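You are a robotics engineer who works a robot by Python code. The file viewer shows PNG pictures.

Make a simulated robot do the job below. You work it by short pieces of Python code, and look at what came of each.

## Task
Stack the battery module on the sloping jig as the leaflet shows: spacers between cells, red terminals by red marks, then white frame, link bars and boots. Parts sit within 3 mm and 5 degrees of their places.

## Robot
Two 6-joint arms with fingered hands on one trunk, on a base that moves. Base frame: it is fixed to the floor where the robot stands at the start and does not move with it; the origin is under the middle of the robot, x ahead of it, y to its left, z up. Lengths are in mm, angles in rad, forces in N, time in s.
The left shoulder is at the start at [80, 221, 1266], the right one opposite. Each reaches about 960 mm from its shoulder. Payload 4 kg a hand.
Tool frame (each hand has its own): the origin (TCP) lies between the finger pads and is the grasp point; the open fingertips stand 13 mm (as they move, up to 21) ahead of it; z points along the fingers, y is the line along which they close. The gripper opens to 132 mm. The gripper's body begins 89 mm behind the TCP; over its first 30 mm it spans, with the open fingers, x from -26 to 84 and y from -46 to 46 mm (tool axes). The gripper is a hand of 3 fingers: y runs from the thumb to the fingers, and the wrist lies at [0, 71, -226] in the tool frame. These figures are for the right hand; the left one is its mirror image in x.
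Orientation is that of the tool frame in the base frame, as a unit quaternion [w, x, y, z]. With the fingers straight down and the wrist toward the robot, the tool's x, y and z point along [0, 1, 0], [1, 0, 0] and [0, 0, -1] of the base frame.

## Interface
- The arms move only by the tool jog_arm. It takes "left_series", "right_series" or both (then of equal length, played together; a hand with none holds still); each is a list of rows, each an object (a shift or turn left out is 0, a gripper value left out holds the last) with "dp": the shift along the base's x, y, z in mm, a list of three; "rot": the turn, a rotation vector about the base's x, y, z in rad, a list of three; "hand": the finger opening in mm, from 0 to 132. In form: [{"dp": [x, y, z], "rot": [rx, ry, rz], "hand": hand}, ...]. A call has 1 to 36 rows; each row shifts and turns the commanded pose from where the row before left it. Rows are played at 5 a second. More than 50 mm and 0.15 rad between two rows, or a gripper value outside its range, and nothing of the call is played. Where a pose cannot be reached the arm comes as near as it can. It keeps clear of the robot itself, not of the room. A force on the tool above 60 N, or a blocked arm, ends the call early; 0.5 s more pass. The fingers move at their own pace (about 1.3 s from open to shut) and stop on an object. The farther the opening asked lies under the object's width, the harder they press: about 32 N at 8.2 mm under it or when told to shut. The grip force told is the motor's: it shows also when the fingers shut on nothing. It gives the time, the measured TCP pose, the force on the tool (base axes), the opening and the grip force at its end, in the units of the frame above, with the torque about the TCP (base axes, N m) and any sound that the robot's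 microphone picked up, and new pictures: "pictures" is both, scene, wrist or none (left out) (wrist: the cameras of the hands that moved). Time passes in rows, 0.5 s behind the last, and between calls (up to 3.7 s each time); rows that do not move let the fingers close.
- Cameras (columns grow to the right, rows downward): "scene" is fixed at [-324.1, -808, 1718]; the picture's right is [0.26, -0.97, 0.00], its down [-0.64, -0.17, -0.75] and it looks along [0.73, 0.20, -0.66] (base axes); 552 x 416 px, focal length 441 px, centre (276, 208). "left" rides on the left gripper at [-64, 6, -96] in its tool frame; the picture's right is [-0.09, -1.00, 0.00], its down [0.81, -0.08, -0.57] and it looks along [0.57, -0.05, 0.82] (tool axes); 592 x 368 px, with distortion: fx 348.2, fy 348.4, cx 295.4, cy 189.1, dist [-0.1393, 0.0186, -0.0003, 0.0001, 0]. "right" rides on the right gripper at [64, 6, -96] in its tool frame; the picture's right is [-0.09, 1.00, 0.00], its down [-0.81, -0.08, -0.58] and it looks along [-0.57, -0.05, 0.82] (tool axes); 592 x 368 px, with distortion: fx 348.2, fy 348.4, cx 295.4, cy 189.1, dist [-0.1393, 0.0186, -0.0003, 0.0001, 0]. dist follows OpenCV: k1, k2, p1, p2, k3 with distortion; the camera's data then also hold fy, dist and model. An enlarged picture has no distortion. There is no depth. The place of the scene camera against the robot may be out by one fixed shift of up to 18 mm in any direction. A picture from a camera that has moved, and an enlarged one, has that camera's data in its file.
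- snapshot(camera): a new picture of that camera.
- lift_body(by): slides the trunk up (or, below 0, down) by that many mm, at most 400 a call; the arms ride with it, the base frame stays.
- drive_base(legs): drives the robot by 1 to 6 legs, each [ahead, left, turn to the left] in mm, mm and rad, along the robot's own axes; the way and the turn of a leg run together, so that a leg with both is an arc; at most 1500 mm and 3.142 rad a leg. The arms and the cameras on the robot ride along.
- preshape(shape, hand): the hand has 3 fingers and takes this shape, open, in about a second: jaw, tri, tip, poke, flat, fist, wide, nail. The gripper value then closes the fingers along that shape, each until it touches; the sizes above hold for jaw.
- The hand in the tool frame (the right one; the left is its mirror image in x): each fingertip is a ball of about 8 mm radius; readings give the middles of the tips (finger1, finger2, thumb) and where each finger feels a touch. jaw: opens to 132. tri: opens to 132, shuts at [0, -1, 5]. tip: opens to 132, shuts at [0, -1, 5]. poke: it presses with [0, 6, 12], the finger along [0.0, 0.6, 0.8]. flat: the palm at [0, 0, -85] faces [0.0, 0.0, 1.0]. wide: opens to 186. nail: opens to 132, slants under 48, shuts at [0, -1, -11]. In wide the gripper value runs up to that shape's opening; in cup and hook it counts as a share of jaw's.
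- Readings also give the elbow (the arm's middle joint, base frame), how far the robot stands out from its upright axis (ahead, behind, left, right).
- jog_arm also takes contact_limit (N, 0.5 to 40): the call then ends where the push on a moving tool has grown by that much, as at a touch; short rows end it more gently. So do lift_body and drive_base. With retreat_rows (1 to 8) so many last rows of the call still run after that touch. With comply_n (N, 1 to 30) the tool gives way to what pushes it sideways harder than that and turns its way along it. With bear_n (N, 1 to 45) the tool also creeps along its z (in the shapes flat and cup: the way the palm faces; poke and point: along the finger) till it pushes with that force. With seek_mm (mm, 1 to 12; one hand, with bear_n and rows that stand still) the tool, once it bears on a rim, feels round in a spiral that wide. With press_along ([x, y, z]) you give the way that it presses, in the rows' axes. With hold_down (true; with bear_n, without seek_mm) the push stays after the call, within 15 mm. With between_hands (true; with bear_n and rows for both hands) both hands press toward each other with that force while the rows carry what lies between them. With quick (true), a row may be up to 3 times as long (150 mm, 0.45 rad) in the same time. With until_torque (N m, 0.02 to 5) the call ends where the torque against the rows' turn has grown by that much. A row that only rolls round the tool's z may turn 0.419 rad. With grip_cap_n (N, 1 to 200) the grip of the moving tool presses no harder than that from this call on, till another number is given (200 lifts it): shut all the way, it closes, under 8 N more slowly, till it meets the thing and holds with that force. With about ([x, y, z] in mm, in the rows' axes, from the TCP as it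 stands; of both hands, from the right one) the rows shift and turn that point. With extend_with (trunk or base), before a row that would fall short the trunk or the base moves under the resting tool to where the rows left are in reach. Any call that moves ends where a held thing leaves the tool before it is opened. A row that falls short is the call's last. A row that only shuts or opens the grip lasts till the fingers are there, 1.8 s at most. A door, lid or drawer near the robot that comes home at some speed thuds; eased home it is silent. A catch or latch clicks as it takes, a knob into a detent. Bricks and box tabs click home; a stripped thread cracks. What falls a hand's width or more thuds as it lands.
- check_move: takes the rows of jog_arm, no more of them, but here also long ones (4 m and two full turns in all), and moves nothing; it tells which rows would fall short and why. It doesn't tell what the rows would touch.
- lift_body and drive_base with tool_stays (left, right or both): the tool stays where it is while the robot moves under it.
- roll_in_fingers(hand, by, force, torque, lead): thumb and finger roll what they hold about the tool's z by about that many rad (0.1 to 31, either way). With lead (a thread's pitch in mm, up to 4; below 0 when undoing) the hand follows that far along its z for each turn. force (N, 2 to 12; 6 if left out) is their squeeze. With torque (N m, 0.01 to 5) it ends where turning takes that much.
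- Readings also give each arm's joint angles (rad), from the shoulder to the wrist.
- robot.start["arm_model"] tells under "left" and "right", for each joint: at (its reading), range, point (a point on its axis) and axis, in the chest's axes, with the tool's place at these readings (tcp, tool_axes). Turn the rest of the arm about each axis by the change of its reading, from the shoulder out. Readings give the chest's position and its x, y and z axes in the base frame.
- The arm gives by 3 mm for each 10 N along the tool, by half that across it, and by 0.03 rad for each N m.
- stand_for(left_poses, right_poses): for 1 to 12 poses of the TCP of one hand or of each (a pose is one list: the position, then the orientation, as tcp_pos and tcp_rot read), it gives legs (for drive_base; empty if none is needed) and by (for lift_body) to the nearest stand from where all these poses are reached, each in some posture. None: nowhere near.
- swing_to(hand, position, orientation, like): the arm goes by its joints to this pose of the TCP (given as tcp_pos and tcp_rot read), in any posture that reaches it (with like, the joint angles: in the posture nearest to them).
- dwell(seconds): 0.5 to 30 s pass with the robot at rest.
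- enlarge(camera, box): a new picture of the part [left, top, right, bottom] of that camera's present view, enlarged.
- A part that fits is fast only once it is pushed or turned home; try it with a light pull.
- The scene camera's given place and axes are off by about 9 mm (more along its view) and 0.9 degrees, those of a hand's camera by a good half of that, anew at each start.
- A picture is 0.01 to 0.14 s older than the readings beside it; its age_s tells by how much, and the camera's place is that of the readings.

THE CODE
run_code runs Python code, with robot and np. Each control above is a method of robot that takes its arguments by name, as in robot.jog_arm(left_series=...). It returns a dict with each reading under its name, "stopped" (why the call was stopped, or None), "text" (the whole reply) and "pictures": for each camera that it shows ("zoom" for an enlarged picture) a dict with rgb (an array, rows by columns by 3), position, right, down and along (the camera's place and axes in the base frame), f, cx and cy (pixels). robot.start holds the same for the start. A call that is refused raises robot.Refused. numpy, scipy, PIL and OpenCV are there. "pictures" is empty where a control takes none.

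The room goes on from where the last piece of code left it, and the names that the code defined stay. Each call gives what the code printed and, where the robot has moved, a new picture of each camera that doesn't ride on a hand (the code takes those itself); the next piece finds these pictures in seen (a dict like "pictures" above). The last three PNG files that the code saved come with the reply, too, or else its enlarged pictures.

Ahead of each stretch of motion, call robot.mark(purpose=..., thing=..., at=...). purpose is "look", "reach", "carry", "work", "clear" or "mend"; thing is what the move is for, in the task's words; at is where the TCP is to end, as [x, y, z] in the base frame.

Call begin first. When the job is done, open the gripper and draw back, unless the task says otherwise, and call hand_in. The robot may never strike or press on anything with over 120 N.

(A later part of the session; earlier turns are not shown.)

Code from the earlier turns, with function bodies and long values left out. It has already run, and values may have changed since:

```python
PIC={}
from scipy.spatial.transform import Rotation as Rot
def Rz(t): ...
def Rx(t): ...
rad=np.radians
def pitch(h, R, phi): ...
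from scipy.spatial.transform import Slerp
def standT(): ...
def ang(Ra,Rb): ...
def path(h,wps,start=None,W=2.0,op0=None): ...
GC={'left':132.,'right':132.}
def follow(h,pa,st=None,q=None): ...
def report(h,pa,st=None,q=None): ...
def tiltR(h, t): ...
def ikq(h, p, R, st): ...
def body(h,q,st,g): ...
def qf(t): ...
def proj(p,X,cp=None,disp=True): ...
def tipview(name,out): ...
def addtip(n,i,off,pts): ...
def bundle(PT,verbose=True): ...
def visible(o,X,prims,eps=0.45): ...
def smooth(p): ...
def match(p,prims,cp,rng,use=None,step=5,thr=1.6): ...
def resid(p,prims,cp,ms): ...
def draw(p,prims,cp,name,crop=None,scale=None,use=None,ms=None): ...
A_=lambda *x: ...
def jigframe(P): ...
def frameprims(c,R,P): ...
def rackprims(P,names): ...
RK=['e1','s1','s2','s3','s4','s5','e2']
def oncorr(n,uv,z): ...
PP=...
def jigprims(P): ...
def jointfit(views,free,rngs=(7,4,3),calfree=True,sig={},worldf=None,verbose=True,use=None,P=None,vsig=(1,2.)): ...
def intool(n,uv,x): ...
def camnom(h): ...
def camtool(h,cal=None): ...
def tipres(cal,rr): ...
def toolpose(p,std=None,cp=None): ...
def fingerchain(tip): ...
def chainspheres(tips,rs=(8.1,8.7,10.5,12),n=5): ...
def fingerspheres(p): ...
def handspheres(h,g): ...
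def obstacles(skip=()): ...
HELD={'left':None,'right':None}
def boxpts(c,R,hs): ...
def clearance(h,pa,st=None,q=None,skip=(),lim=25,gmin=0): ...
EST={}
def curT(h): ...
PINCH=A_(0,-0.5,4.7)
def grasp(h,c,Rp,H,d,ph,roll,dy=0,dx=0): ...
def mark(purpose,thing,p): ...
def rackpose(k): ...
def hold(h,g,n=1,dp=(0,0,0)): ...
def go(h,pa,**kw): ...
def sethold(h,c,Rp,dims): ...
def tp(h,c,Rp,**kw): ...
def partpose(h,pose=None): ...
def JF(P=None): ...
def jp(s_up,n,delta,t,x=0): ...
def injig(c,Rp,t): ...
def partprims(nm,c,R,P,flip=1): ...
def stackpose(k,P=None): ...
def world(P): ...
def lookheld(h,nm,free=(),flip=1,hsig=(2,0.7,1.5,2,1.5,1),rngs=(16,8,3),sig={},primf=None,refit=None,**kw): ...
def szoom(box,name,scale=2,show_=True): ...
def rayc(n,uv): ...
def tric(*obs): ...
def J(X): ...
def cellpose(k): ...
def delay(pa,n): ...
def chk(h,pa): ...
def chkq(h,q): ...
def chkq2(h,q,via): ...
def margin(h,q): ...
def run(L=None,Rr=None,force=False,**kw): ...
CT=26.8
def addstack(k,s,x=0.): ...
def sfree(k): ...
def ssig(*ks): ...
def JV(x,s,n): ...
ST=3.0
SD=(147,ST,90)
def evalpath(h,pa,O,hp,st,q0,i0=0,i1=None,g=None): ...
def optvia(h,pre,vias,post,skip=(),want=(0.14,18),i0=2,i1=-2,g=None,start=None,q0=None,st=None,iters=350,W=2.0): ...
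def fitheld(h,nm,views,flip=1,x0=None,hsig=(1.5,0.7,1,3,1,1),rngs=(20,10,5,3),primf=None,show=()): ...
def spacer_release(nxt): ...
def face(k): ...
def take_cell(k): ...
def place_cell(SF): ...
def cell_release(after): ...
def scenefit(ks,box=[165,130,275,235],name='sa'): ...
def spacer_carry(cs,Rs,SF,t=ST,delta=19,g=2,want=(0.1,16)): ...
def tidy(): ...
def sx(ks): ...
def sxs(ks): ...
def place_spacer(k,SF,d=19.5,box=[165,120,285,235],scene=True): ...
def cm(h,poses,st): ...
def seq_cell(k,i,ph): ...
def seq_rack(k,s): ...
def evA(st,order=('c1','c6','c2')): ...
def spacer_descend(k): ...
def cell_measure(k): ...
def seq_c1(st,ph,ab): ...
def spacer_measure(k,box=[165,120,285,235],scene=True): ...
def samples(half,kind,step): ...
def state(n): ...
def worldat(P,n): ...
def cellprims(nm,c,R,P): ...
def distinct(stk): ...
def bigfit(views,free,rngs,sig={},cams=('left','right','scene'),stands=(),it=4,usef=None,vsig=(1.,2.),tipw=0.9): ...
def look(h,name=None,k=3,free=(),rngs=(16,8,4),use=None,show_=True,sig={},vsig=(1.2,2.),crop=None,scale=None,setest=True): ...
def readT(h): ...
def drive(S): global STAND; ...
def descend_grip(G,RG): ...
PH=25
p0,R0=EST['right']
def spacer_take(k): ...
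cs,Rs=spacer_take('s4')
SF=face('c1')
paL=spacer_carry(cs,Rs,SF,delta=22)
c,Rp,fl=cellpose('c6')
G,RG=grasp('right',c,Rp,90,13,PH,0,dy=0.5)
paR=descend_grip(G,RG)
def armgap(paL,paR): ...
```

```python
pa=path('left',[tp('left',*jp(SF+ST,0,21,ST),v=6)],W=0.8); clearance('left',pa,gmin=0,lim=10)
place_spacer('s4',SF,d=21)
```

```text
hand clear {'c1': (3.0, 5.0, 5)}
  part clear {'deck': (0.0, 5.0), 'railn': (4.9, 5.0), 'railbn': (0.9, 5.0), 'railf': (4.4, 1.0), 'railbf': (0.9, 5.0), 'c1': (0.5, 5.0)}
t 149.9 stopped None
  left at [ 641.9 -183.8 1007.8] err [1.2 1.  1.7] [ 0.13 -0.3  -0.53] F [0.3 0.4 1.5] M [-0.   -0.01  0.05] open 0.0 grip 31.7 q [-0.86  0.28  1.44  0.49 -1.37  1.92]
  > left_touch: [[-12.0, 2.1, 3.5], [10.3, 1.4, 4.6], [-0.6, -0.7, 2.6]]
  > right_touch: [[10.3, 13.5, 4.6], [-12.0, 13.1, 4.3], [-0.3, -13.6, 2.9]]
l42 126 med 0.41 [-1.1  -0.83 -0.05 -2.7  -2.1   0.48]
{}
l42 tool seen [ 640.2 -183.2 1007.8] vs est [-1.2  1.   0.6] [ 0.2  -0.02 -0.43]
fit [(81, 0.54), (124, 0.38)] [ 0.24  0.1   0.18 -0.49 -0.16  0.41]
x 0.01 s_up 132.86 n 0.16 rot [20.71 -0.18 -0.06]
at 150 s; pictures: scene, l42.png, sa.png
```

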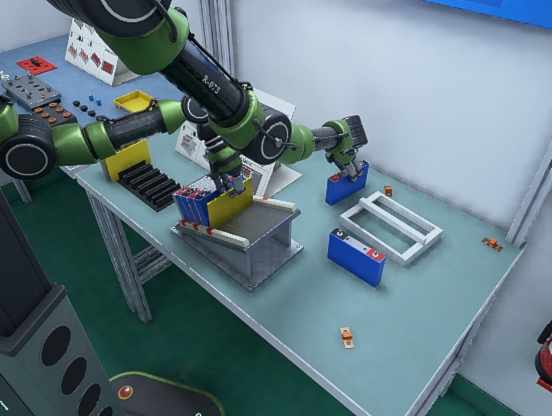

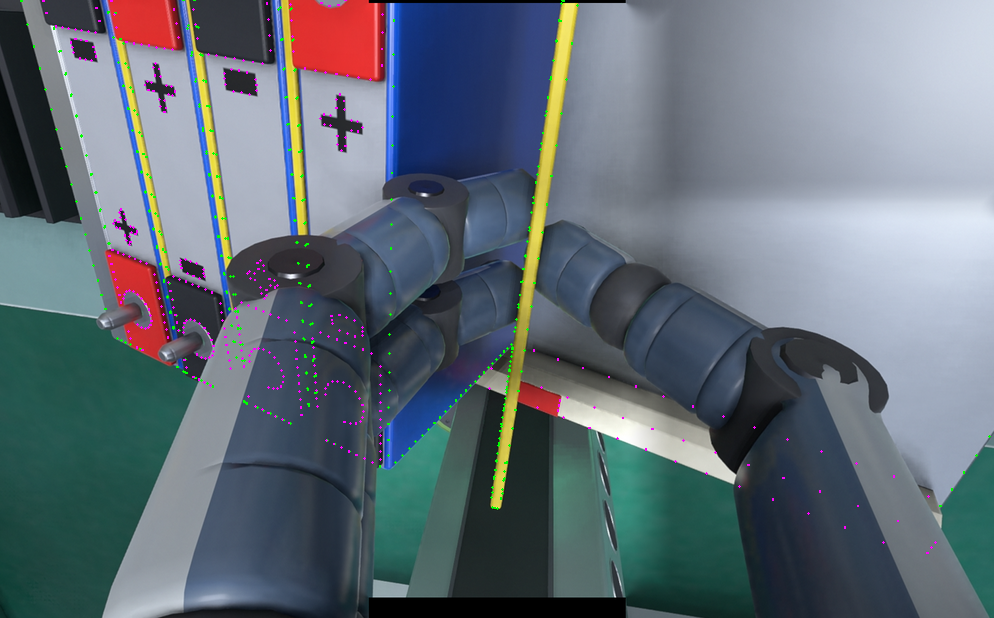

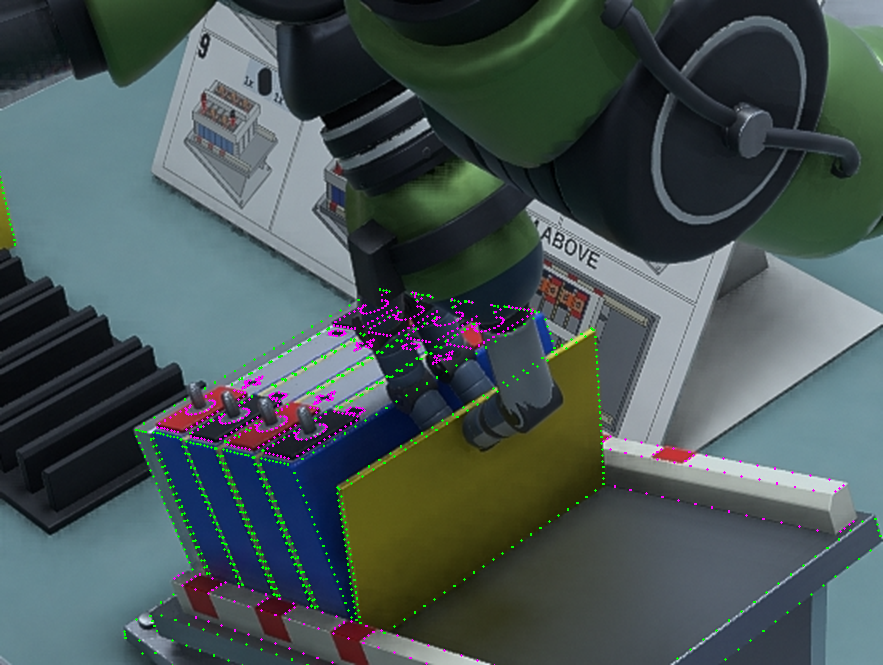

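```python
def spacer_release(nxt):
    p0,R0=EST['left']; HELD['left']=None
    pre=[dict(p=p0+JV(0,-1.5,6),v=5),dict(p=p0+JV(0,-11,17),v=6),dict(p=p0+JV(0,-19,32),v=10)]
    cs,Rs=rackpose(nxt); GL,RGL=grasp('left',cs,Rs,90,9,8,1.5,dy=-2) if nxt[0]=='s' else grasp('left',cs,Rs,90,12.5,15,0)
    top=p0+JV(0,-24,50)
    pa=path('left',pre+[dict(p=top,v=25),dict(p=(top+GL)/2+A_(10,40,28),R=pitch('left',RGL,rad(8)),g=15 if nxt[0]=='s' else 30),dict(p=GL+A_(0,-12,47),R=pitch('left',RGL,rad(3))),dict(p=GL+A_(0,0,28),R=RGL,v=18)],W=1.3,op0=9.)
    return [(p0,R0,0.),(p0+JV(0,0.5,1.5),R0,9.),(p0+JV(0,0.5,1.5),R0,9.)]+pa[1:],GL
paL,GL=spacer_release('s5'); addstack('s4',SF+ST/2); report('left',paL); clearance('left',paL,lim=20,skip=('s4',))
c,Rp,fl=take_cell('c6'); SF=face('s4'); ch,Rh=jp(SF+CT+9,24,17.5,CT)
pa=optvia('right',[tp('right',c+A_(-3,0,42),Rp,v=22)],[tp('right',A_(930,-280,960),Rp),tp('right',A_(760,-250,1005),Rh)],[tp('right',ch+JV(10,14,24),Rh,v=40),tp('right',ch,Rh,v=18)],g=25,i0=3,i1=-3,want=(0.15,20),iters=200)
report('right',pa); clearance('right',pa,gmin=25)
paR=delay(pa,9); print('gap',armgap(paL,paR),len(paL),len(paR))
mark('carry','fifth cell',tp('right',*jp(SF+CT,0,17.5,CT))['p'])
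r=run(L=paL,Rr=paR)
n=cell_measure('c6')
```

```text
left rows 21 unreach 0 min margin 0.19 at 19 [ 0.13  0.32  1.28  0.67 -1.82  1.01] min q4 1.13 max dq 0.11 elbow z 1210 end [ 0.15  0.39  1.13  0.63 -1.8   0.97]
  hand clear {'s5': (13.5, 21.0, 0), 'e2': (18.4, 21.0, 0), 'c1': (0.1, 6.0, 0), 'c1_tr': (16.2, 6.0, 15), 'c1_tk': (12.9, 0.0, 5), 'c1_gm': (11.5, 6.5, 0)}
opt (np.float64(0.21635370047401944), np.float64(20.17273308751106)) [[-14.  16.  -3.  -0.   1.   2.]
 [  1.   9.  -6.   2.   2.  -5.]]
right rows 16 unreach 0 min margin 0.23 at 16 [-0.01 -0.46  2.21  0.45 -1.14  1.8 ] min q4 0.66 max dq 0.20 elbow z 1201 end [-0.01 -0.46  2.21  0.45 -1.14  1.8 ]
  hand clear {'s4': (23.2, 16.0, 30)}
  part clear {'deck': (24.0, 16.0), 'railn': (8.1, 16.0), 'railbn': (24.0, 16.0), 'railf': (8.1, 16.0), 'railbf': (24.0, 16.0), 'c1': (13.6, 16.0), 's4': (10.3, 16.0), 'table': (0.0, 0.0)}
gap 71 22 26
t 156.0 stopped None
  left at [619.7 281.6 961.8] err [ 0.7  0.1 -1. ] [-0.39 -0.33  0.22] F [-0.1 -0.2  0.9] M [-0.   -0.01  0.02] open 12.0 grip 0.1 q [ 0.15  0.38  1.14  0.64 -1.79  0.97]
  right at [ 639.2 -193.8 1040.9] err [-0.2 -0.9  1.8] [ 0.26  0.22 -0.09] F [-0.5  0.2 -7.4] M [ 0.02 -0.04 -0.04] open 23.0 grip 31.9 q [ 0.01 -0.47  2.22  0.46 -1.14  1.78]
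  > right_touch: [[10.8, 12.2, 5.2], [-12.4, 11.6, 4.5], [0.5, -15.4, 3.1]]
r43 231 med 0.44 [-0.99  0.22 -0.75 -3.   -0.49 -0.22]
{}
r43 tool seen [ 639.3 -192.4 1041.8] vs est [0.1 1.  1.6] [ 0.26  0.41 -0.12]
fit [(149, 0.92)] [-0.64  1.67 -1.33 -0.12 -0.19 -0.43]
x -1.01 s_up 169.24 n 25.41 rot [17.64  0.21  0.16]
at 156 s; pictures: scene, r43.png
```

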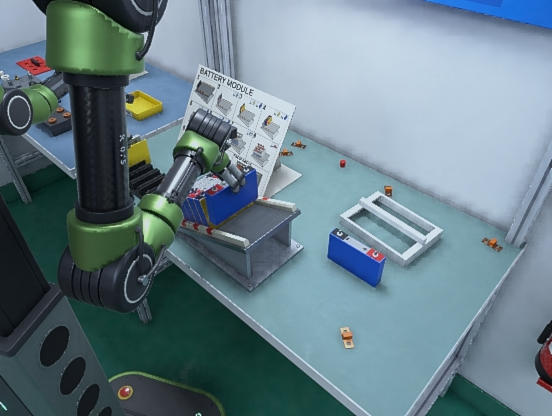

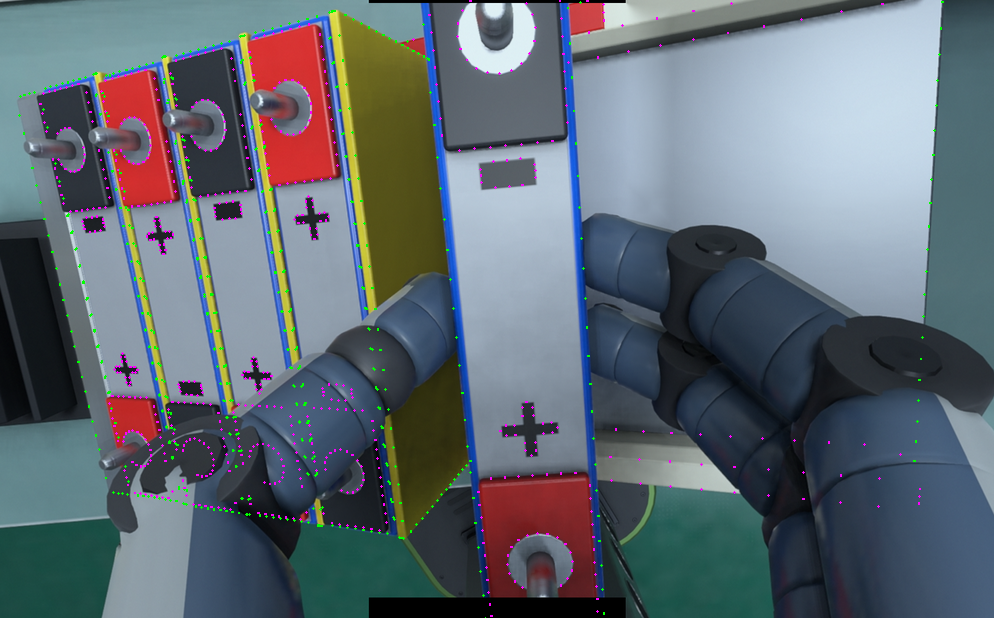

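```python
def path(h,wps,start=None,W=2.0,op0=None):
    p,R=start if start is not None else curT(h)
    g=op0 if op0 is not None else GC[h]
    ts=[0];ps=[p];Rs=[R];gs=[g]
    for w in wps:
        p2=np.array(w.get('p',ps[-1]),float);R2=w.get('R',Rs[-1]);g2=w.get('g',gs[-1])
        dt=max(np.linalg.norm(p2-ps[-1])/w.get('v',42),ang(Rs[-1],R2)/w.get('w',0.13),w.get('wait',0.05))
        ts.append(ts[-1]+dt);ps.append(p2);Rs.append(R2);gs.append(g2)
    ts=np.array(ts);n=int(np.ceil(ts[-1]+W-1e-6));ts=ts*(n-W)/ts[-1] if n>W else ts
    sl=Slerp(ts,Rot.from_matrix(np.array(Rs)));ps=np.array(ps);out=[]
    for i in range(1,n+1):
        tt=np.clip(i-np.linspace(0,W,13),0,ts[-1])
        j=min(int(np.searchsorted(ts,max(i-W/2-0.5,1e-6))),len(ts)-1) if i<n else len(ts)-1
        out.append((np.array([np.interp(tt,ts,ps[:,k]).mean() for k in range(3)]),sl(tt).mean().as_matrix(),float(gs[j])))
    return [(p,R,g)]+out
r=place_cell(face('s4'))
n=look('right',rngs=(10,5,3),show_=False); fitheld('right','c6',[n],flip=fl,hsig=(1,1,1,0.7,1,1),rngs=(10,8,4),show=[n])
c,Rp,_=cellpose('c2')
for ph in(-5,0,5,10):
    G,RG=grasp('right',c,Rp,90,13,ph,0); P,RP=grasp('right',*jp(191,0,17.5,CT),90,13,ph,0); print(ph,ikq('right',G,RG,standT()),ikq('right',G+A_(0,0,100),RG,standT()),ikq('right',P+A_(0,0,60),RP,standT()))
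```

```text
t 158.2 stopped None
  right at [ 639.7 -193.7 1013.7] err [-0.4  0.6  2.2] [ 0.25 -0.78  0.03] F [0.7 2.2 0. ] M [ 0.04 -0.   -0.01] open 23.4 grip 31.3 q [ 0.01 -0.48  2.15  0.48 -1.06  1.73]
  > right_touch: [[11.8, 11.8, 4.4], [-12.4, 11.9, 3.9], [-0.1, -14.9, 2.7]]
x -0.23 s_up 160.50 n -2.17 rot [17.5 -0.  -0. ]
r44 204 med 0.63 [ 0.36 -1.13  0.08 -2.9  -0.61 -0.05]
{}
r44 tool seen [ 639.7 -193.8 1014.9] vs est [-0.1  0.1  2. ] [ 0.2  -0.51  0.1 ]
fit [(148, 0.91)] [ 0.    0.21  0.38  0.18  0.48 -0.1 ]
x -0.27 s_up 160.45 n 0.26 rot [17.88 -0.03 -0.03]
-5 [ 0.89  0.01  1.52  0.42 -0.95  2.59] [ 0.89  0.01  1.81  0.36 -1.22  2.71] [ 0.25 -0.13  2.15  0.68 -1.88  2.07]
0 [ 0.84 -0.01  1.55  0.32 -0.9   2.63] [ 0.84 -0.01  1.84  0.27 -1.18  2.73] [ 0.24 -0.18  2.2   0.64 -1.81  2.01]
5 [ 0.79 -0.03  1.56  0.2  -0.85  2.69] [ 0.79 -0.03  1.86  0.17 -1.14  2.75] [ 0.22 -0.24  2.25  0.61 -1.73  1.96]
10 [ 0.74 -0.05  1.57  0.08 -0.81  2.76] [ 0.74 -0.05  1.87  0.06 -1.1   2.78] [ 0.2  -0.3   2.29  0.58 -1.64  1.9 ]
at 158 s; pictures: scene, r44.png
```

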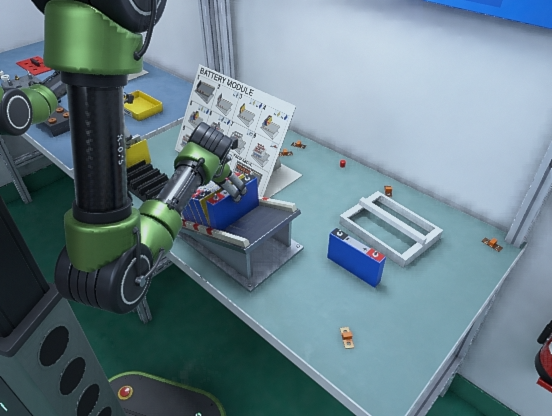

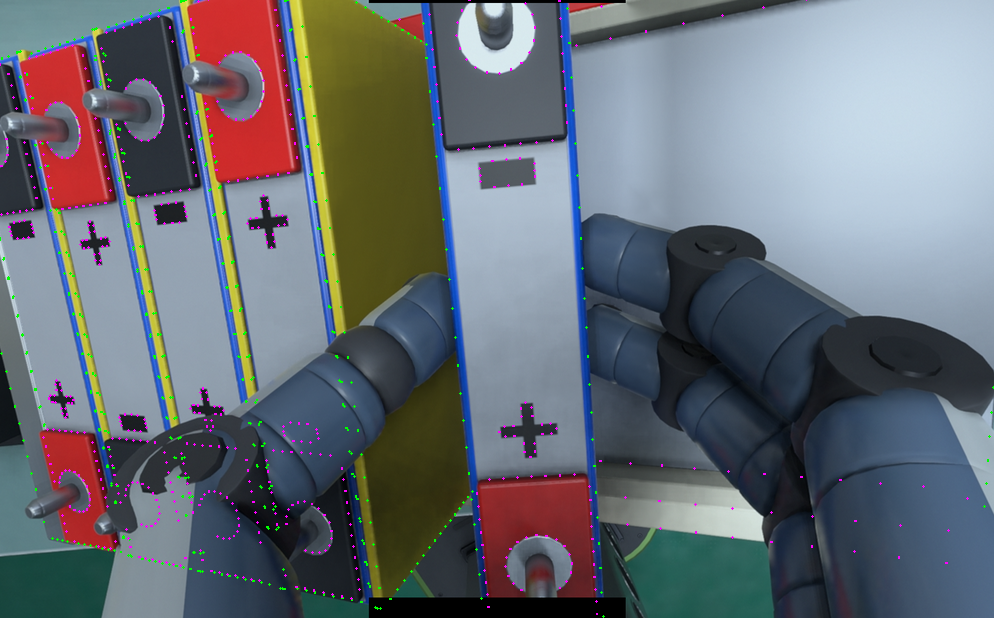

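```python
GC['left']=12.
paL=spacer_descend('s5'); paL=[paL[0]]+[(x[0],x[1],15.5) for x in paL[1:]]
c,Rp,fl=cellpose('c2'); PH=2; G,RG=grasp('right',c,Rp,90,13,PH,0,dy=0.5)
R0=EST['right'][1]; sl=Slerp([0,1],Rot.from_matrix([R0,RG]))
paR=cell_release([dict(p=A_(730,-320,1075),g=46,R=sl(0.35).as_matrix()),dict(p=G+A_(0,10,80),R=RG),dict(p=G+A_(0,0,50),v=25)])
report('right',paR); clearance('right',paR)
mark('clear','fifth cell',paR[-1][0])
r=run(L=delay(paL,14),Rr=paR); addstack('c6',face('s4')+CT/2)
scenefit(['c6'])
nr=look('right',free=['c2_a','c2_b','c2_yaw'],sig={'c2_a':0.7,'c2_b':0.7,'c2_yaw':0.5},scale=0.4)
```

```text
l45 87 med 0.43 [ 0.01  0.01 -0.89  0.95 -0.65 -0.52]
{'s5_b': 283.11, 's5_a': 619.4}
l45 tool seen [619.2 281.9 961.9] vs est [-0.2  0.3 -0.3] [-0.28 -0.21  0.14]
right rows 24 unreach 0 min margin 0.12 at 13 [ 0.4  -0.31  2.21  0.5  -1.28  1.95] min q4 1.71 max dq 0.14 elbow z 1199 end [ 0.82 -0.03  1.71  0.25 -1.02  2.7 ]
  hand clear {'c1': (7.0, 5.5, 30), 'c1_tk': (23.1, 1.0, 35), 'c1_gm': (21.8, 2.0, 35), 's4': (4.3, 5.5, 30)}
t 164.8 stopped None
  left at [617.7 280.9 935. ] err [-1.1 -0.6  0.2] [0.19 0.17 0.27] F [ 0.6 -0.3  0.6] M [ 0.06 -0.    0.01] open 15.2 grip 0.1 q [ 0.15  0.39  1.05  0.62 -1.73  0.93]
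  right at [ 773.7 -486.9  969.9] err [ 1.6 -3.2 -4.7] [0.02 0.27 0.09] F [ 0.6 -0.3 -0.4] M [ 0.01 -0.05  0.  ] open 45.0 grip 0.1 q [ 0.83 -0.03  1.7   0.26 -1.02  2.69]
  > left_touch: [-, [13.4, 36.5, -3.1], -]
sa 121 med 0.89 
{'c6_x': -0.57, 'c6_s': 145.12, 'c6_n': 0.27, 'c6_rx': 0.76, 'c6_ry': -0.14, 'c6_rz': -0.77}
r46 287 med 0.61 [ 0.61  0.12  0.48 -0.61  0.57  0.93]
{'c2_a': 772.17, 'c2_b': -483.37, 'c2_yaw': -89.79}
r46 tool seen [ 773.4 -484.9  970.9] vs est [-0.3  2.   1. ] [ 0.21 -0.01 -0.02]
at 165 s; pictures: scene, sa.png, r46.png
```

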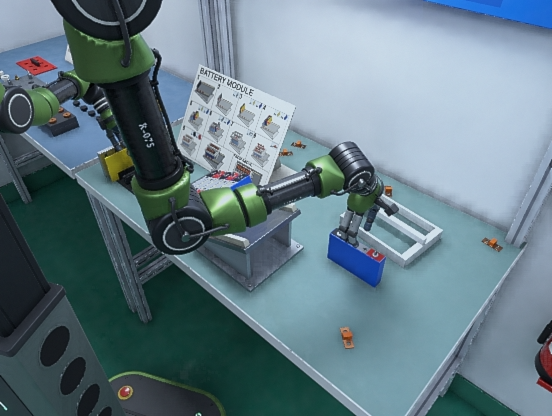

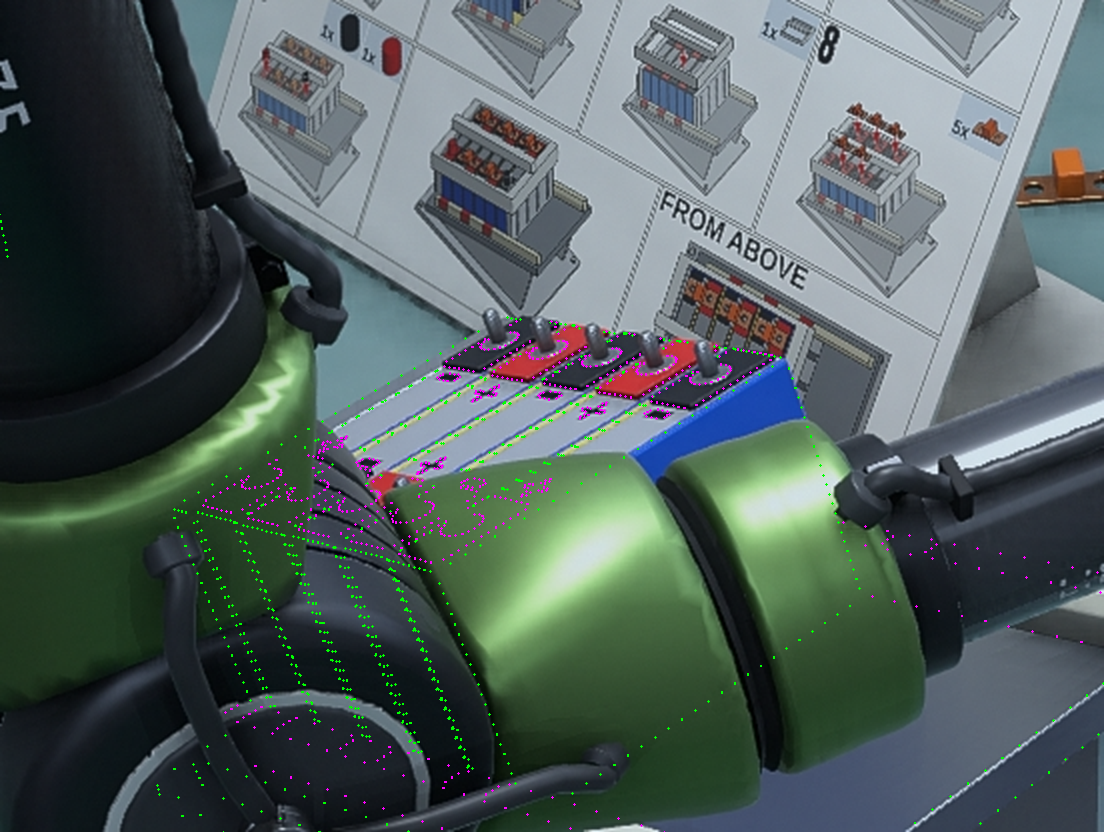

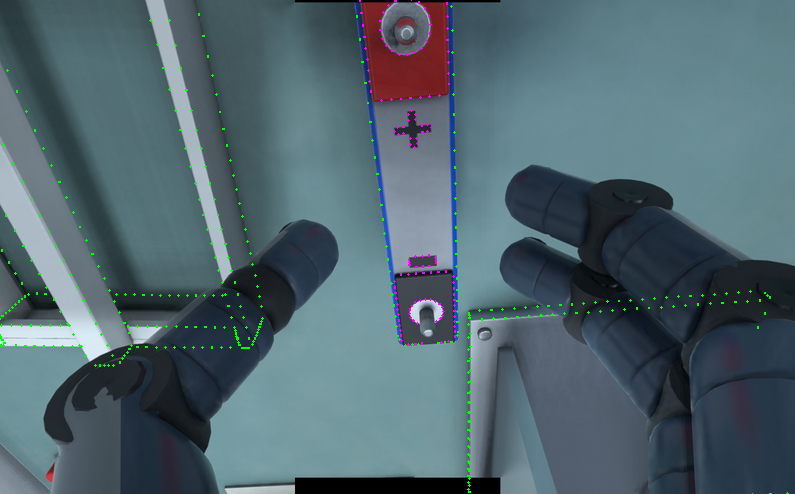

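```python
tidy(); PP.update(c6_s=147.0,c6_x=0.,c6_rz=0.)
mark('reach','fifth spacer',EST['left'][0])
n=look('left',rngs=(10,5,3),scale=0.5,free=['e2_tilt','e2_b'],sig={'e2_tilt':0.7,'e2_b':0.5}); cs,Rs=rackpose('s5'); t,R=EST['left']; v=(t+R@PINCH-cs)@Rs; print('pinch in part',v.round(1))
r=go('left',hold('left',0,2,(0,float(np.clip(-v[1]-0.7,-1,2)),0.8)))
sethold('left',cs,Rs,SD); RK.remove('s5'); SF=face('c6')
paL=spacer_carry(cs,Rs,SF,delta=22)
report('left',paL); clearance('left',paL,gmin=2)
c,Rp,fl=cellpose('c2'); G,RG=grasp('right',c,Rp,90,13,PH,0,dy=0.5)
paR=descend_grip(G,RG); print('arm gap',armgap(paL,paR))
```

```text
l47 67 med 0.35 [ 0.72  1.08 -0.13 -0.57 -0.38 -0.32]
{'e2_tilt': 0.56, 'e2_b': 323.58}
l47 tool seen [617.8 280.7 935.9] vs est [-0.3 -0.5  0.9] [0.07 0.19 0.1 ]
pinch in part [-1.  -2.7 82.1]
t 165.8 stopped None
  left at [616.8 281.1 936. ] err [-1.  -1.6 -0.6] [ 0.12 -0.02  0.17] F [ 1.1  0.8 -0.5] M [-0.    0.02  0.01] open 0.0 grip 32.0 q [ 0.15  0.39  1.04  0.62 -1.73  0.93]
  > left_touch: [[-11.2, 2.2, 4.7], [11.6, 2.5, 5.2], [0.3, -1.5, 3.7]]
opt (np.float64(0.11235958892489606), np.float64(17.72256518305208)) [[ -9.  -8. -16. -10.  17.  -6.]
 [  3.  13.  -2.   6.   8.   0.]]
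left rows 22 unreach 0 min margin 0.11 at 6 [ 0.02  0.28  1.47  0.68 -1.89  1.23] min q4 1.03 max dq 0.10 elbow z 1219 end [-0.89  0.31  1.5   0.54 -1.41  1.98]
  hand clear {'e2': (-1.1, 0.0, 5)}
  part clear {'deck': (23.0, 22.0), 'railn': (7.3, 22.0), 'railbn': (23.0, 22.0), 'railf': (7.3, 22.0), 'railbf': (23.0, 22.0), 'rackbase': (-11.3, 1.0), 'c6': (9.6, 22.0), 'c6_tr': (20.9, 17.5), 'c6_sr': (17.9, 16.5), 'c6_tk': (20.7, 17.5), 'c6_sk': (17.7, 16.5), 'table': (6.2, 0.0)}
arm gap 111
at 166 s; pictures: scene, l47.png
```

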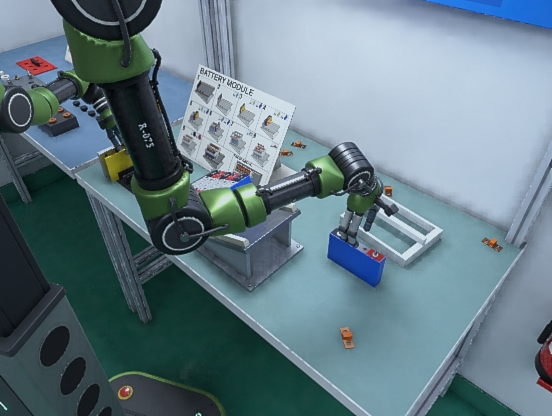

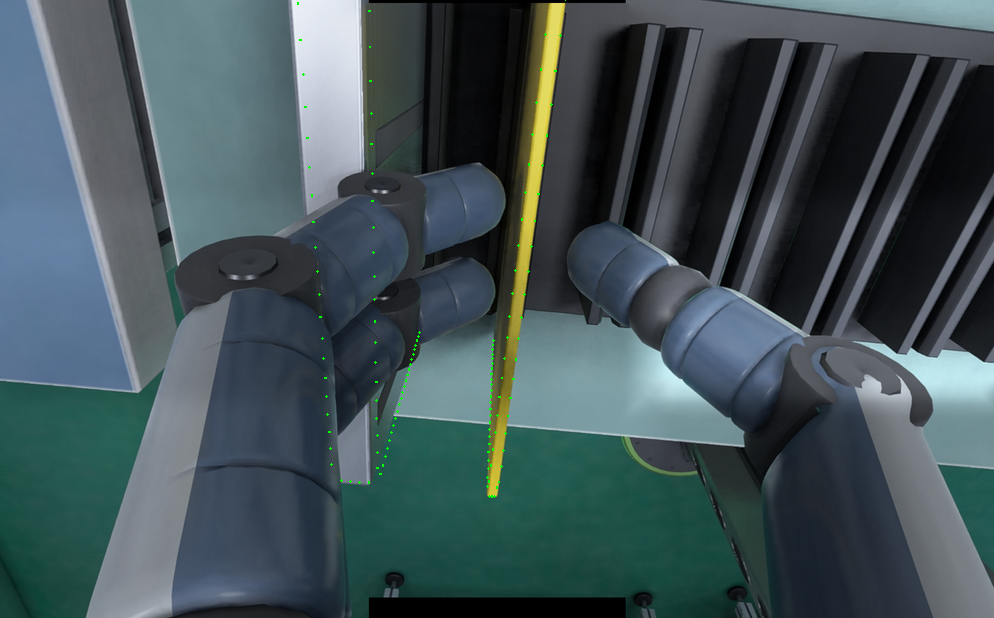

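```python
mark('carry','fifth spacer',tp('left',*jp(SF+ST,0,19,ST))['p'])
r=run(L=paL,Rr=paR)
n=look('left',show_=False,free=['c6_s','c6_x'],sig={'c6_s':1,'c6_x':0.7}); szoom([165,120,285,235],'sa',show_=False)
fitheld('left','s5',[n,'sa'],x0=(0,0,0.3,-3.8,0.3,-0.3),hsig=(1.5,0.7,1,2,0.5,1),rngs=(20,14,8,4,3),show=[n,'sa']); nl=n
```

```text
t 171.3 stopped None
  left at [ 639.9 -215.2 1047.2] err [ 0.8 -0.2  0.1] [-0.24 -0.1  -0.29] F [-0.2  0.6 -1.1] M [-0.    0.02  0.02] open 0.0 grip 32.5 q [-0.89  0.3   1.51  0.54 -1.41  1.98]
  right at [ 771.9 -484.2  922.7] err [-0.3 -0.9 -1.9] [-0.2   0.13  0.04] F [ 0.1 -2.  -0.9] M [-0.01  0.11  0.01] open 24.2 grip 32.0 q [ 0.82 -0.03  1.56  0.27 -0.88  2.65]
  > left_touch: [[-11.5, 1.5, 4.6], [11.7, 2.9, 4.0], [0.3, -0.3, 3.4]]
  > right_touch: [[12.6, 14.0, 5.3], [-12.5, 14.0, 5.1], [-0.1, -13.1, 3.1]]
l48 191 med 0.29 [-1.19  0.01 -0.48 -1.02 -0.53 -0.15]
{'c6_s': 147.11, 'c6_x': -0.54}
l48 tool seen [ 638.6 -214.4 1046.1] vs est [-0.9  0.8 -1.1] [-0.15  0.02 -0.23]
fit [(75, 0.34), (70, 0.34)] [-0.15 -1.04  2.28 -3.44 -0.1  -0.71]
x -0.50 s_up 178.11 n 22.30 rot [18.42  0.1  -0.94]
at 171 s; pictures: scene, l48.png, sa.png
```

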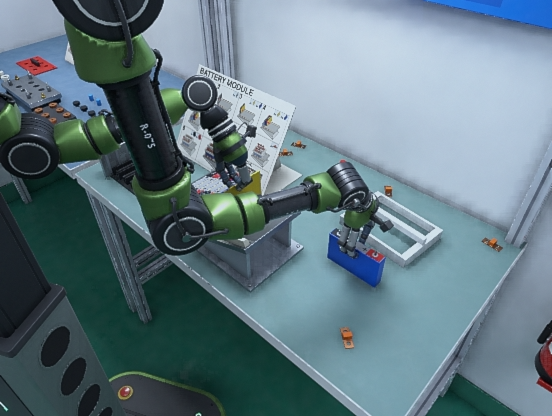

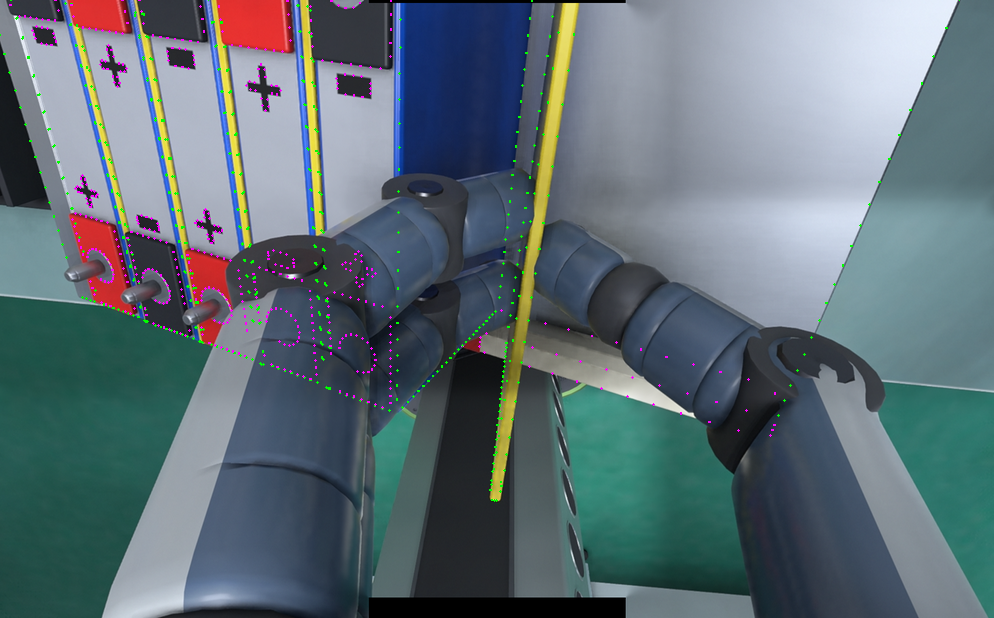

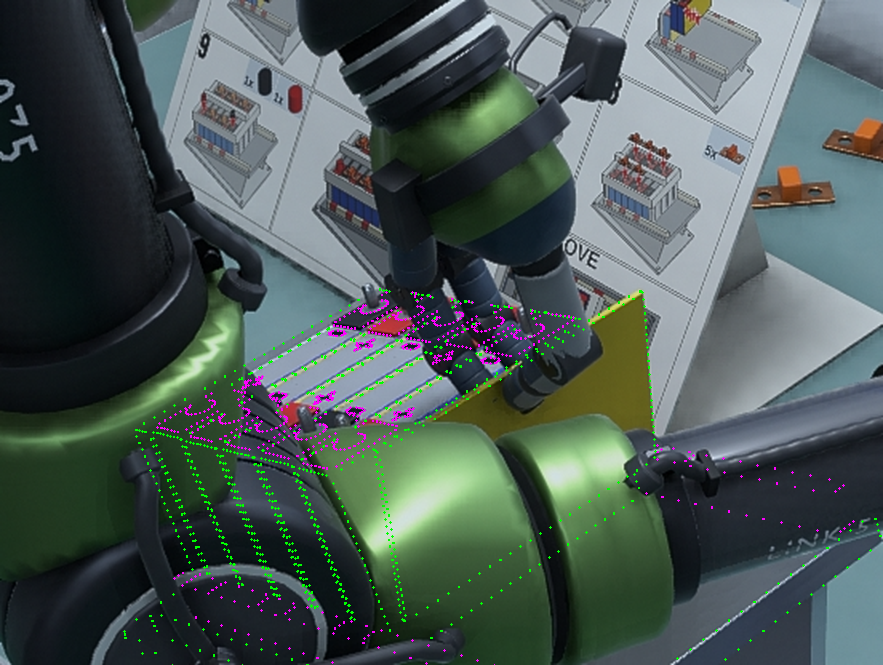

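```python
SF=face('c6')
pa=path('left',[tp('left',*jp(SF+ST,0,21,ST),v=6)],W=0.8); clearance('left',pa,gmin=0,lim=10)
place_spacer('s5',SF,d=21)
```

```text
hand clear {'c6': (3.8, 6.0, 5)}
  part clear {'deck': (0.0, 6.0), 'railn': (4.5, 1.5), 'railbn': (0.9, 6.0), 'railf': (4.9, 6.0), 'railbf': (0.9, 6.0), 'c6': (0.6, 6.0)}
t 173.6 stopped stopped in row 8 (left hand): the force on the tool changed by as much as was asked; the commanded pose now lies on the row's line, as far along as the tool got
  left at [ 639.2 -212.5 1018.8] err [0.1 0.6 0.6] [ 0.28 -0.08  0.13] F [-0.9 -0.6  0. ] M [-0.02 -0.01 -0.01] open 0.0 grip 32.6 q [-0.91  0.31  1.43  0.49 -1.36  1.98]
  > left_touch: [[-11.1, 1.7, 3.9], [11.6, 1.2, 4.2], [-0.1, -0.5, 4.2]]
  > right_touch: [[12.4, 13.2, 5.4], [-11.4, 12.8, 5.3], [0.4, -13.8, 3.3]]
l49 182 med 0.30 [-1.05 -1.23  1.25 -1.39 -1.31  0.49]
{}
l49 tool seen [ 639.5 -212.  1020. ] vs est [0.3 0.5 1.2] [-0.01  0.2  -0.  ]
fit [(77, 0.29), (78, 0.47)] [ 0.23 -0.07  0.41 -0.7  -0.15 -0.11]
x 0.61 s_up 163.65 n 0.15 rot [20.57 -0.04  0.01]
at 174 s; pictures: scene, l49.png, sa.png
```

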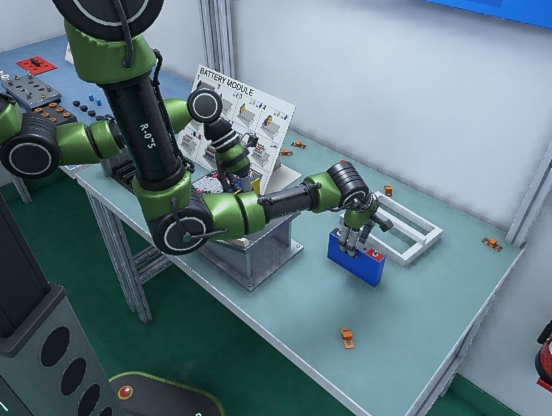

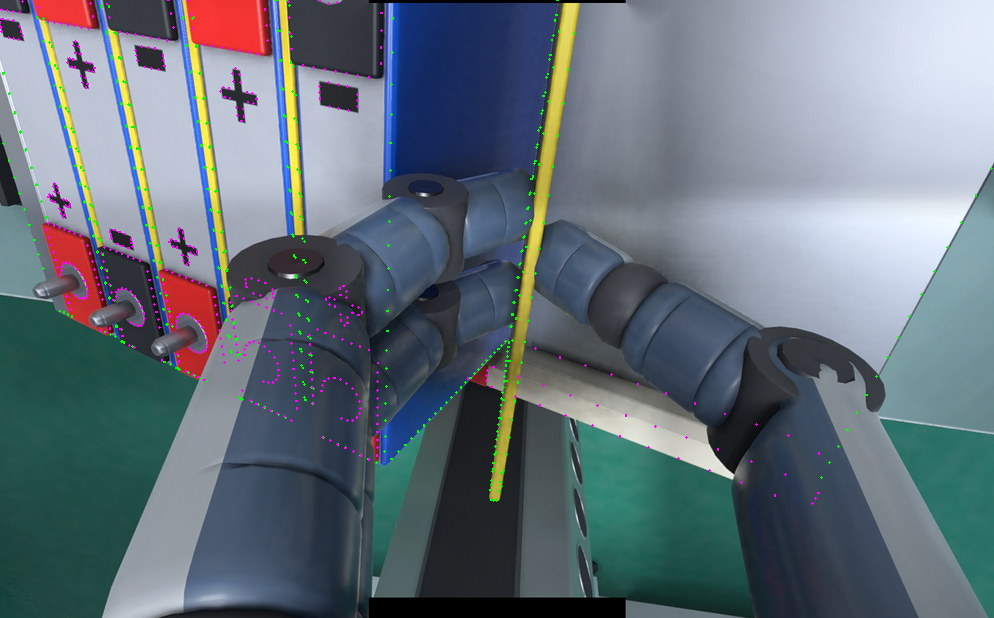

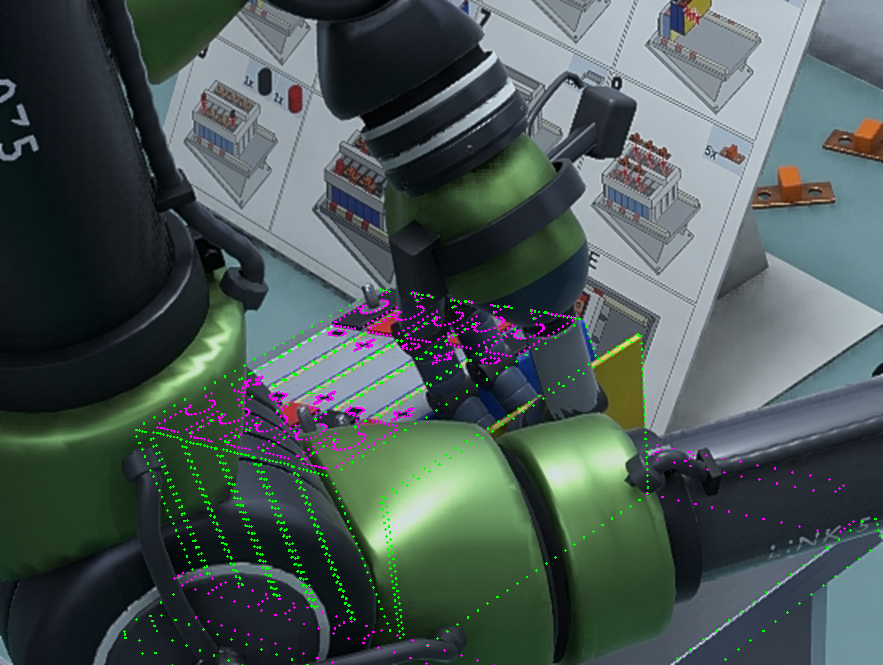

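```python
PP['e2_tilt']=0.1
paL,GL=spacer_release('e2'); addstack('s5',SF+ST/2); report('left',paL); clearance('left',paL,lim=20,skip=('s5',))
c,Rp,fl=take_cell('c2'); SF=face('s5'); ch,Rh=jp(SF+CT+9,24,17.5,CT)
pa=optvia('right',[tp('right',c+A_(0,0,35),Rp,v=22)],[tp('right',A_(765,-460,975),Rz(rad(18))@Rp),tp('right',A_(715,-380,1020),Rz(rad(55))@Rp)],[tp('right',ch+JV(10,35,18),Rh,v=40),tp('right',ch,Rh,v=20)],g=25,i0=3,i1=-4,want=(0.13,20),iters=350)
report('right',pa); clearance('right',pa,gmin=25)
paR=delay(pa,8); print('gap',armgap(paL,paR),len(paL),len(paR))
mark('carry','sixth cell',tp('right',*jp(SF+CT,0,17.5,CT))['p'])
r=run(L=paL,Rr=paR)
n=cell_measure('c2')
```

```text
left rows 23 unreach 0 min margin 0.22 at 21 [ 0.24  0.35  1.21  0.72 -1.78  0.84] min q4 1.05 max dq 0.13 elbow z 1205 end [ 0.26  0.42  1.05  0.68 -1.76  0.8 ]
  hand clear {'e2': (13.2, 23.0, 0), 'c6': (1.8, 6.0, 0), 'c6_tr': (13.4, 0.0, 5), 'c6_tk': (17.0, 6.0, 15), 'c6_gm': (15.4, 6.5, 15)}
opt (np.float64(0.20205779272589708), np.float64(19.996750067739946)) [[-10.  17.  -4.   0.   3.   4.]
 [  2.  23.  15.  -3.  -1.   8.]]
right rows 18 unreach 0 min margin 0.20 at 14 [ 0.41 -0.18  2.21  0.65 -1.81  1.95] min q4 1.56 max dq 0.14 elbow z 1199 end [ 0.21 -0.23  2.14  0.61 -1.68  1.94]
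  hand clear {'s5': (22.8, 18.0, 30)}
  part clear {'deck': (21.4, 8.0), 'railn': (8.1, 18.0), 'railbn': (24.0, 18.0), 'railf': (8.1, 18.0), 'railbf': (24.0, 18.0), 'c6': (13.6, 18.0), 's5': (10.3, 18.0), 'table': (0.0, 0.0)}
gap 116 24 27
t 180.1 stopped None
  left at [619.6 327.1 959.5] err [1.  3.2 0.4] [-0.11 -0.36  0.22] F [-0.2 -0.1  0.8] M [-0.02  0.02  0.02] open 31.0 grip 0.0 q [ 0.26  0.41  1.06  0.69 -1.76  0.81]
  right at [ 641.5 -219.8 1048.5] err [-0.2  0.5 -1.6] [ 0.06 -0.23  0.01] F [-0.3  0.6 -8.4] M [ 0.   -0.02 -0.02] open 24.1 grip 31.6 q [ 0.22 -0.25  2.15  0.61 -1.67  1.92]
  > right_touch: [[12.4, 13.5, 4.0], [-10.0, 12.9, 5.4], [0.5, -14.5, 3.1]]
r50 238 med 0.41 [ 1.17 -0.67 -0.64 -2.27 -0.68 -0.91]
{}
r50 tool seen [ 640.3 -219.5 1049.6] vs est [-1.3  0.5  0.4] [ 0.05 -0.05  0.04]
fit [(162, 0.84)] [ 0.3   0.73 -1.07  0.63  0.21 -1.09]
x -1.40 s_up 197.38 n 22.74 rot [18.18  0.23 -0.37]
at 180 s; pictures: scene, r50.png
```

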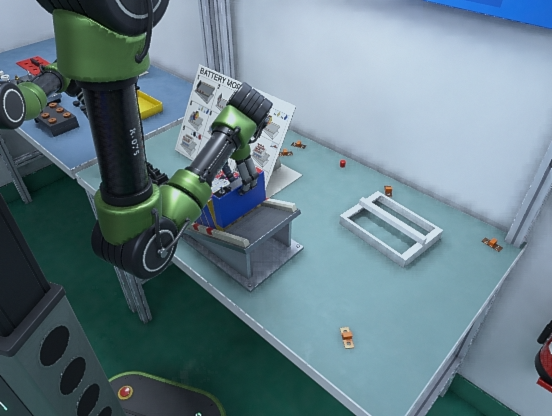

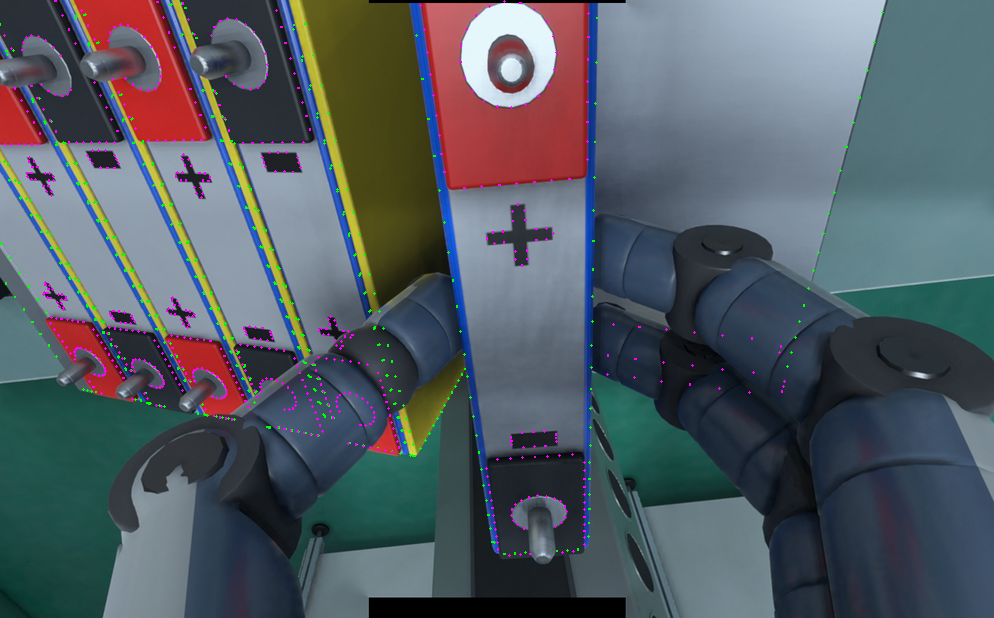

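```python
r=place_cell(face('s5'))
n=look('right',rngs=(10,5,3),show_=False); fitheld('right','c2',[n],flip=fl,hsig=(1,1,1,0.7,1,1),rngs=(10,8,4),show=[n])
for P in((930,-290,1100),(960,-300,1080),(980,-320,1060)):
  for ph,ro in((45,20),(50,25),(40,25)):
    R=Rx(rad(ro))@pitch('right',tiltR('right',0),rad(ph)); oc,Rct=camtool('right'); cp=(A_(*P)+R@oc,R@Rct)
    print(P,ph,ro,ikq('right',A_(*P),R,standT()),cp[0].round(),proj(PIC[n],[[1100,-10,843],[1100,380,843],[1010,300,843],[950,-120,1105]],cp).round().tolist())
```

```text
t 181.8 stopped None
  right at [ 642.5 -221.4 1024.3] err [ 1.2 -0.1  2. ] [ 0.19 -0.38  0.03] F [-0.   0.9 -2.8] M [ 0.04  0.01 -0.04] open 24.0 grip 32.4 q [ 0.23 -0.26  2.08  0.61 -1.62  1.87]
  > right_touch: [[12.2, 13.3, 3.6], [-11.2, 12.9, 5.1], [0.3, -14.2, 2.0]]
x 0.70 s_up 190.81 n -2.39 rot [17.5 -0.   0. ]
r51 184 med 0.52 [ 1.48  0.23  0.31 -3.18 -0.57 -0.35]
{}
r51 tool seen [ 641.9 -220.5 1025.3] vs est [-0.2  0.9  1.8] [ 0.35 -0.19  0.07]
fit [(160, 0.75)] [-0.02  0.08  0.12  0.2   0.42 -0.08]
x 0.20 s_up 189.81 n -0.15 rot [18.05  0.23  0.02]
(930, -290, 1100) 45 20 [ 0.62  0.11  1.63  1.18 -1.21  1.11] [ 912. -328. 1204.] [[405.0, 257.0], [92.0, 339.0], [137.0, 421.0], [57.0, 395.0]]
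(930, -290, 1100) 50 25 [ 0.63  0.07  1.6   1.33 -1.14  0.99] [ 902. -336. 1198.] [[457.0, 305.0], [175.0, 391.0], [211.0, 467.0], [120.0, 422.0]]
(930, -290, 1100) 40 25 [ 0.65  0.15  1.58  1.24 -1.29  1.17] [ 922. -338. 1201.] [[443.0, 214.0], [159.0, 300.0], [205.0, 379.0], [113.0, 380.0]]
(960, -300, 1080) 45 20 [ 0.63  0.19  1.46  1.22 -1.19  1.02] [ 942. -338. 1184.] [[375.0, 291.0], [59.0, 367.0], [103.0, 455.0], [-75.0, 512.0]]
(960, -300, 1080) 50 25 [ 0.64  0.16  1.43  1.36 -1.13  0.9 ] [ 932. -346. 1178.] [[428.0, 337.0], [145.0, 417.0], [179.0, 499.0], [-2.0, 528.0]]
(960, -300, 1080) 40 25 [ 0.65  0.24  1.4   1.27 -1.27  1.09] [ 952. -348. 1181.] [[415.0, 250.0], [132.0, 328.0], [177.0, 411.0], [8.0, 492.0]]
(980, -320, 1060) 45 20 [ 0.66  0.26  1.31  1.25 -1.19  0.93] [ 962. -358. 1164.] [[332.0, 316.0], [19.0, 388.0], [61.0, 479.0], [-255.0, 613.0]]
(980, -320, 1060) 50 25 [ 0.68  0.24  1.28  1.4  -1.15  0.8 ] [ 952. -366. 1158.] [[387.0, 362.0], [110.0, 437.0], [141.0, 522.0], [-161.0, 617.0]]
(980, -320, 1060) 40 25 [ 0.69  0.32  1.24  1.3  -1.27  0.99] [ 972. -368. 1161.] [[375.0, 277.0], [99.0, 349.0], [142.0, 434.0], [-131.0, 582.0]]
at 182 s; pictures: scene, r51.png
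```

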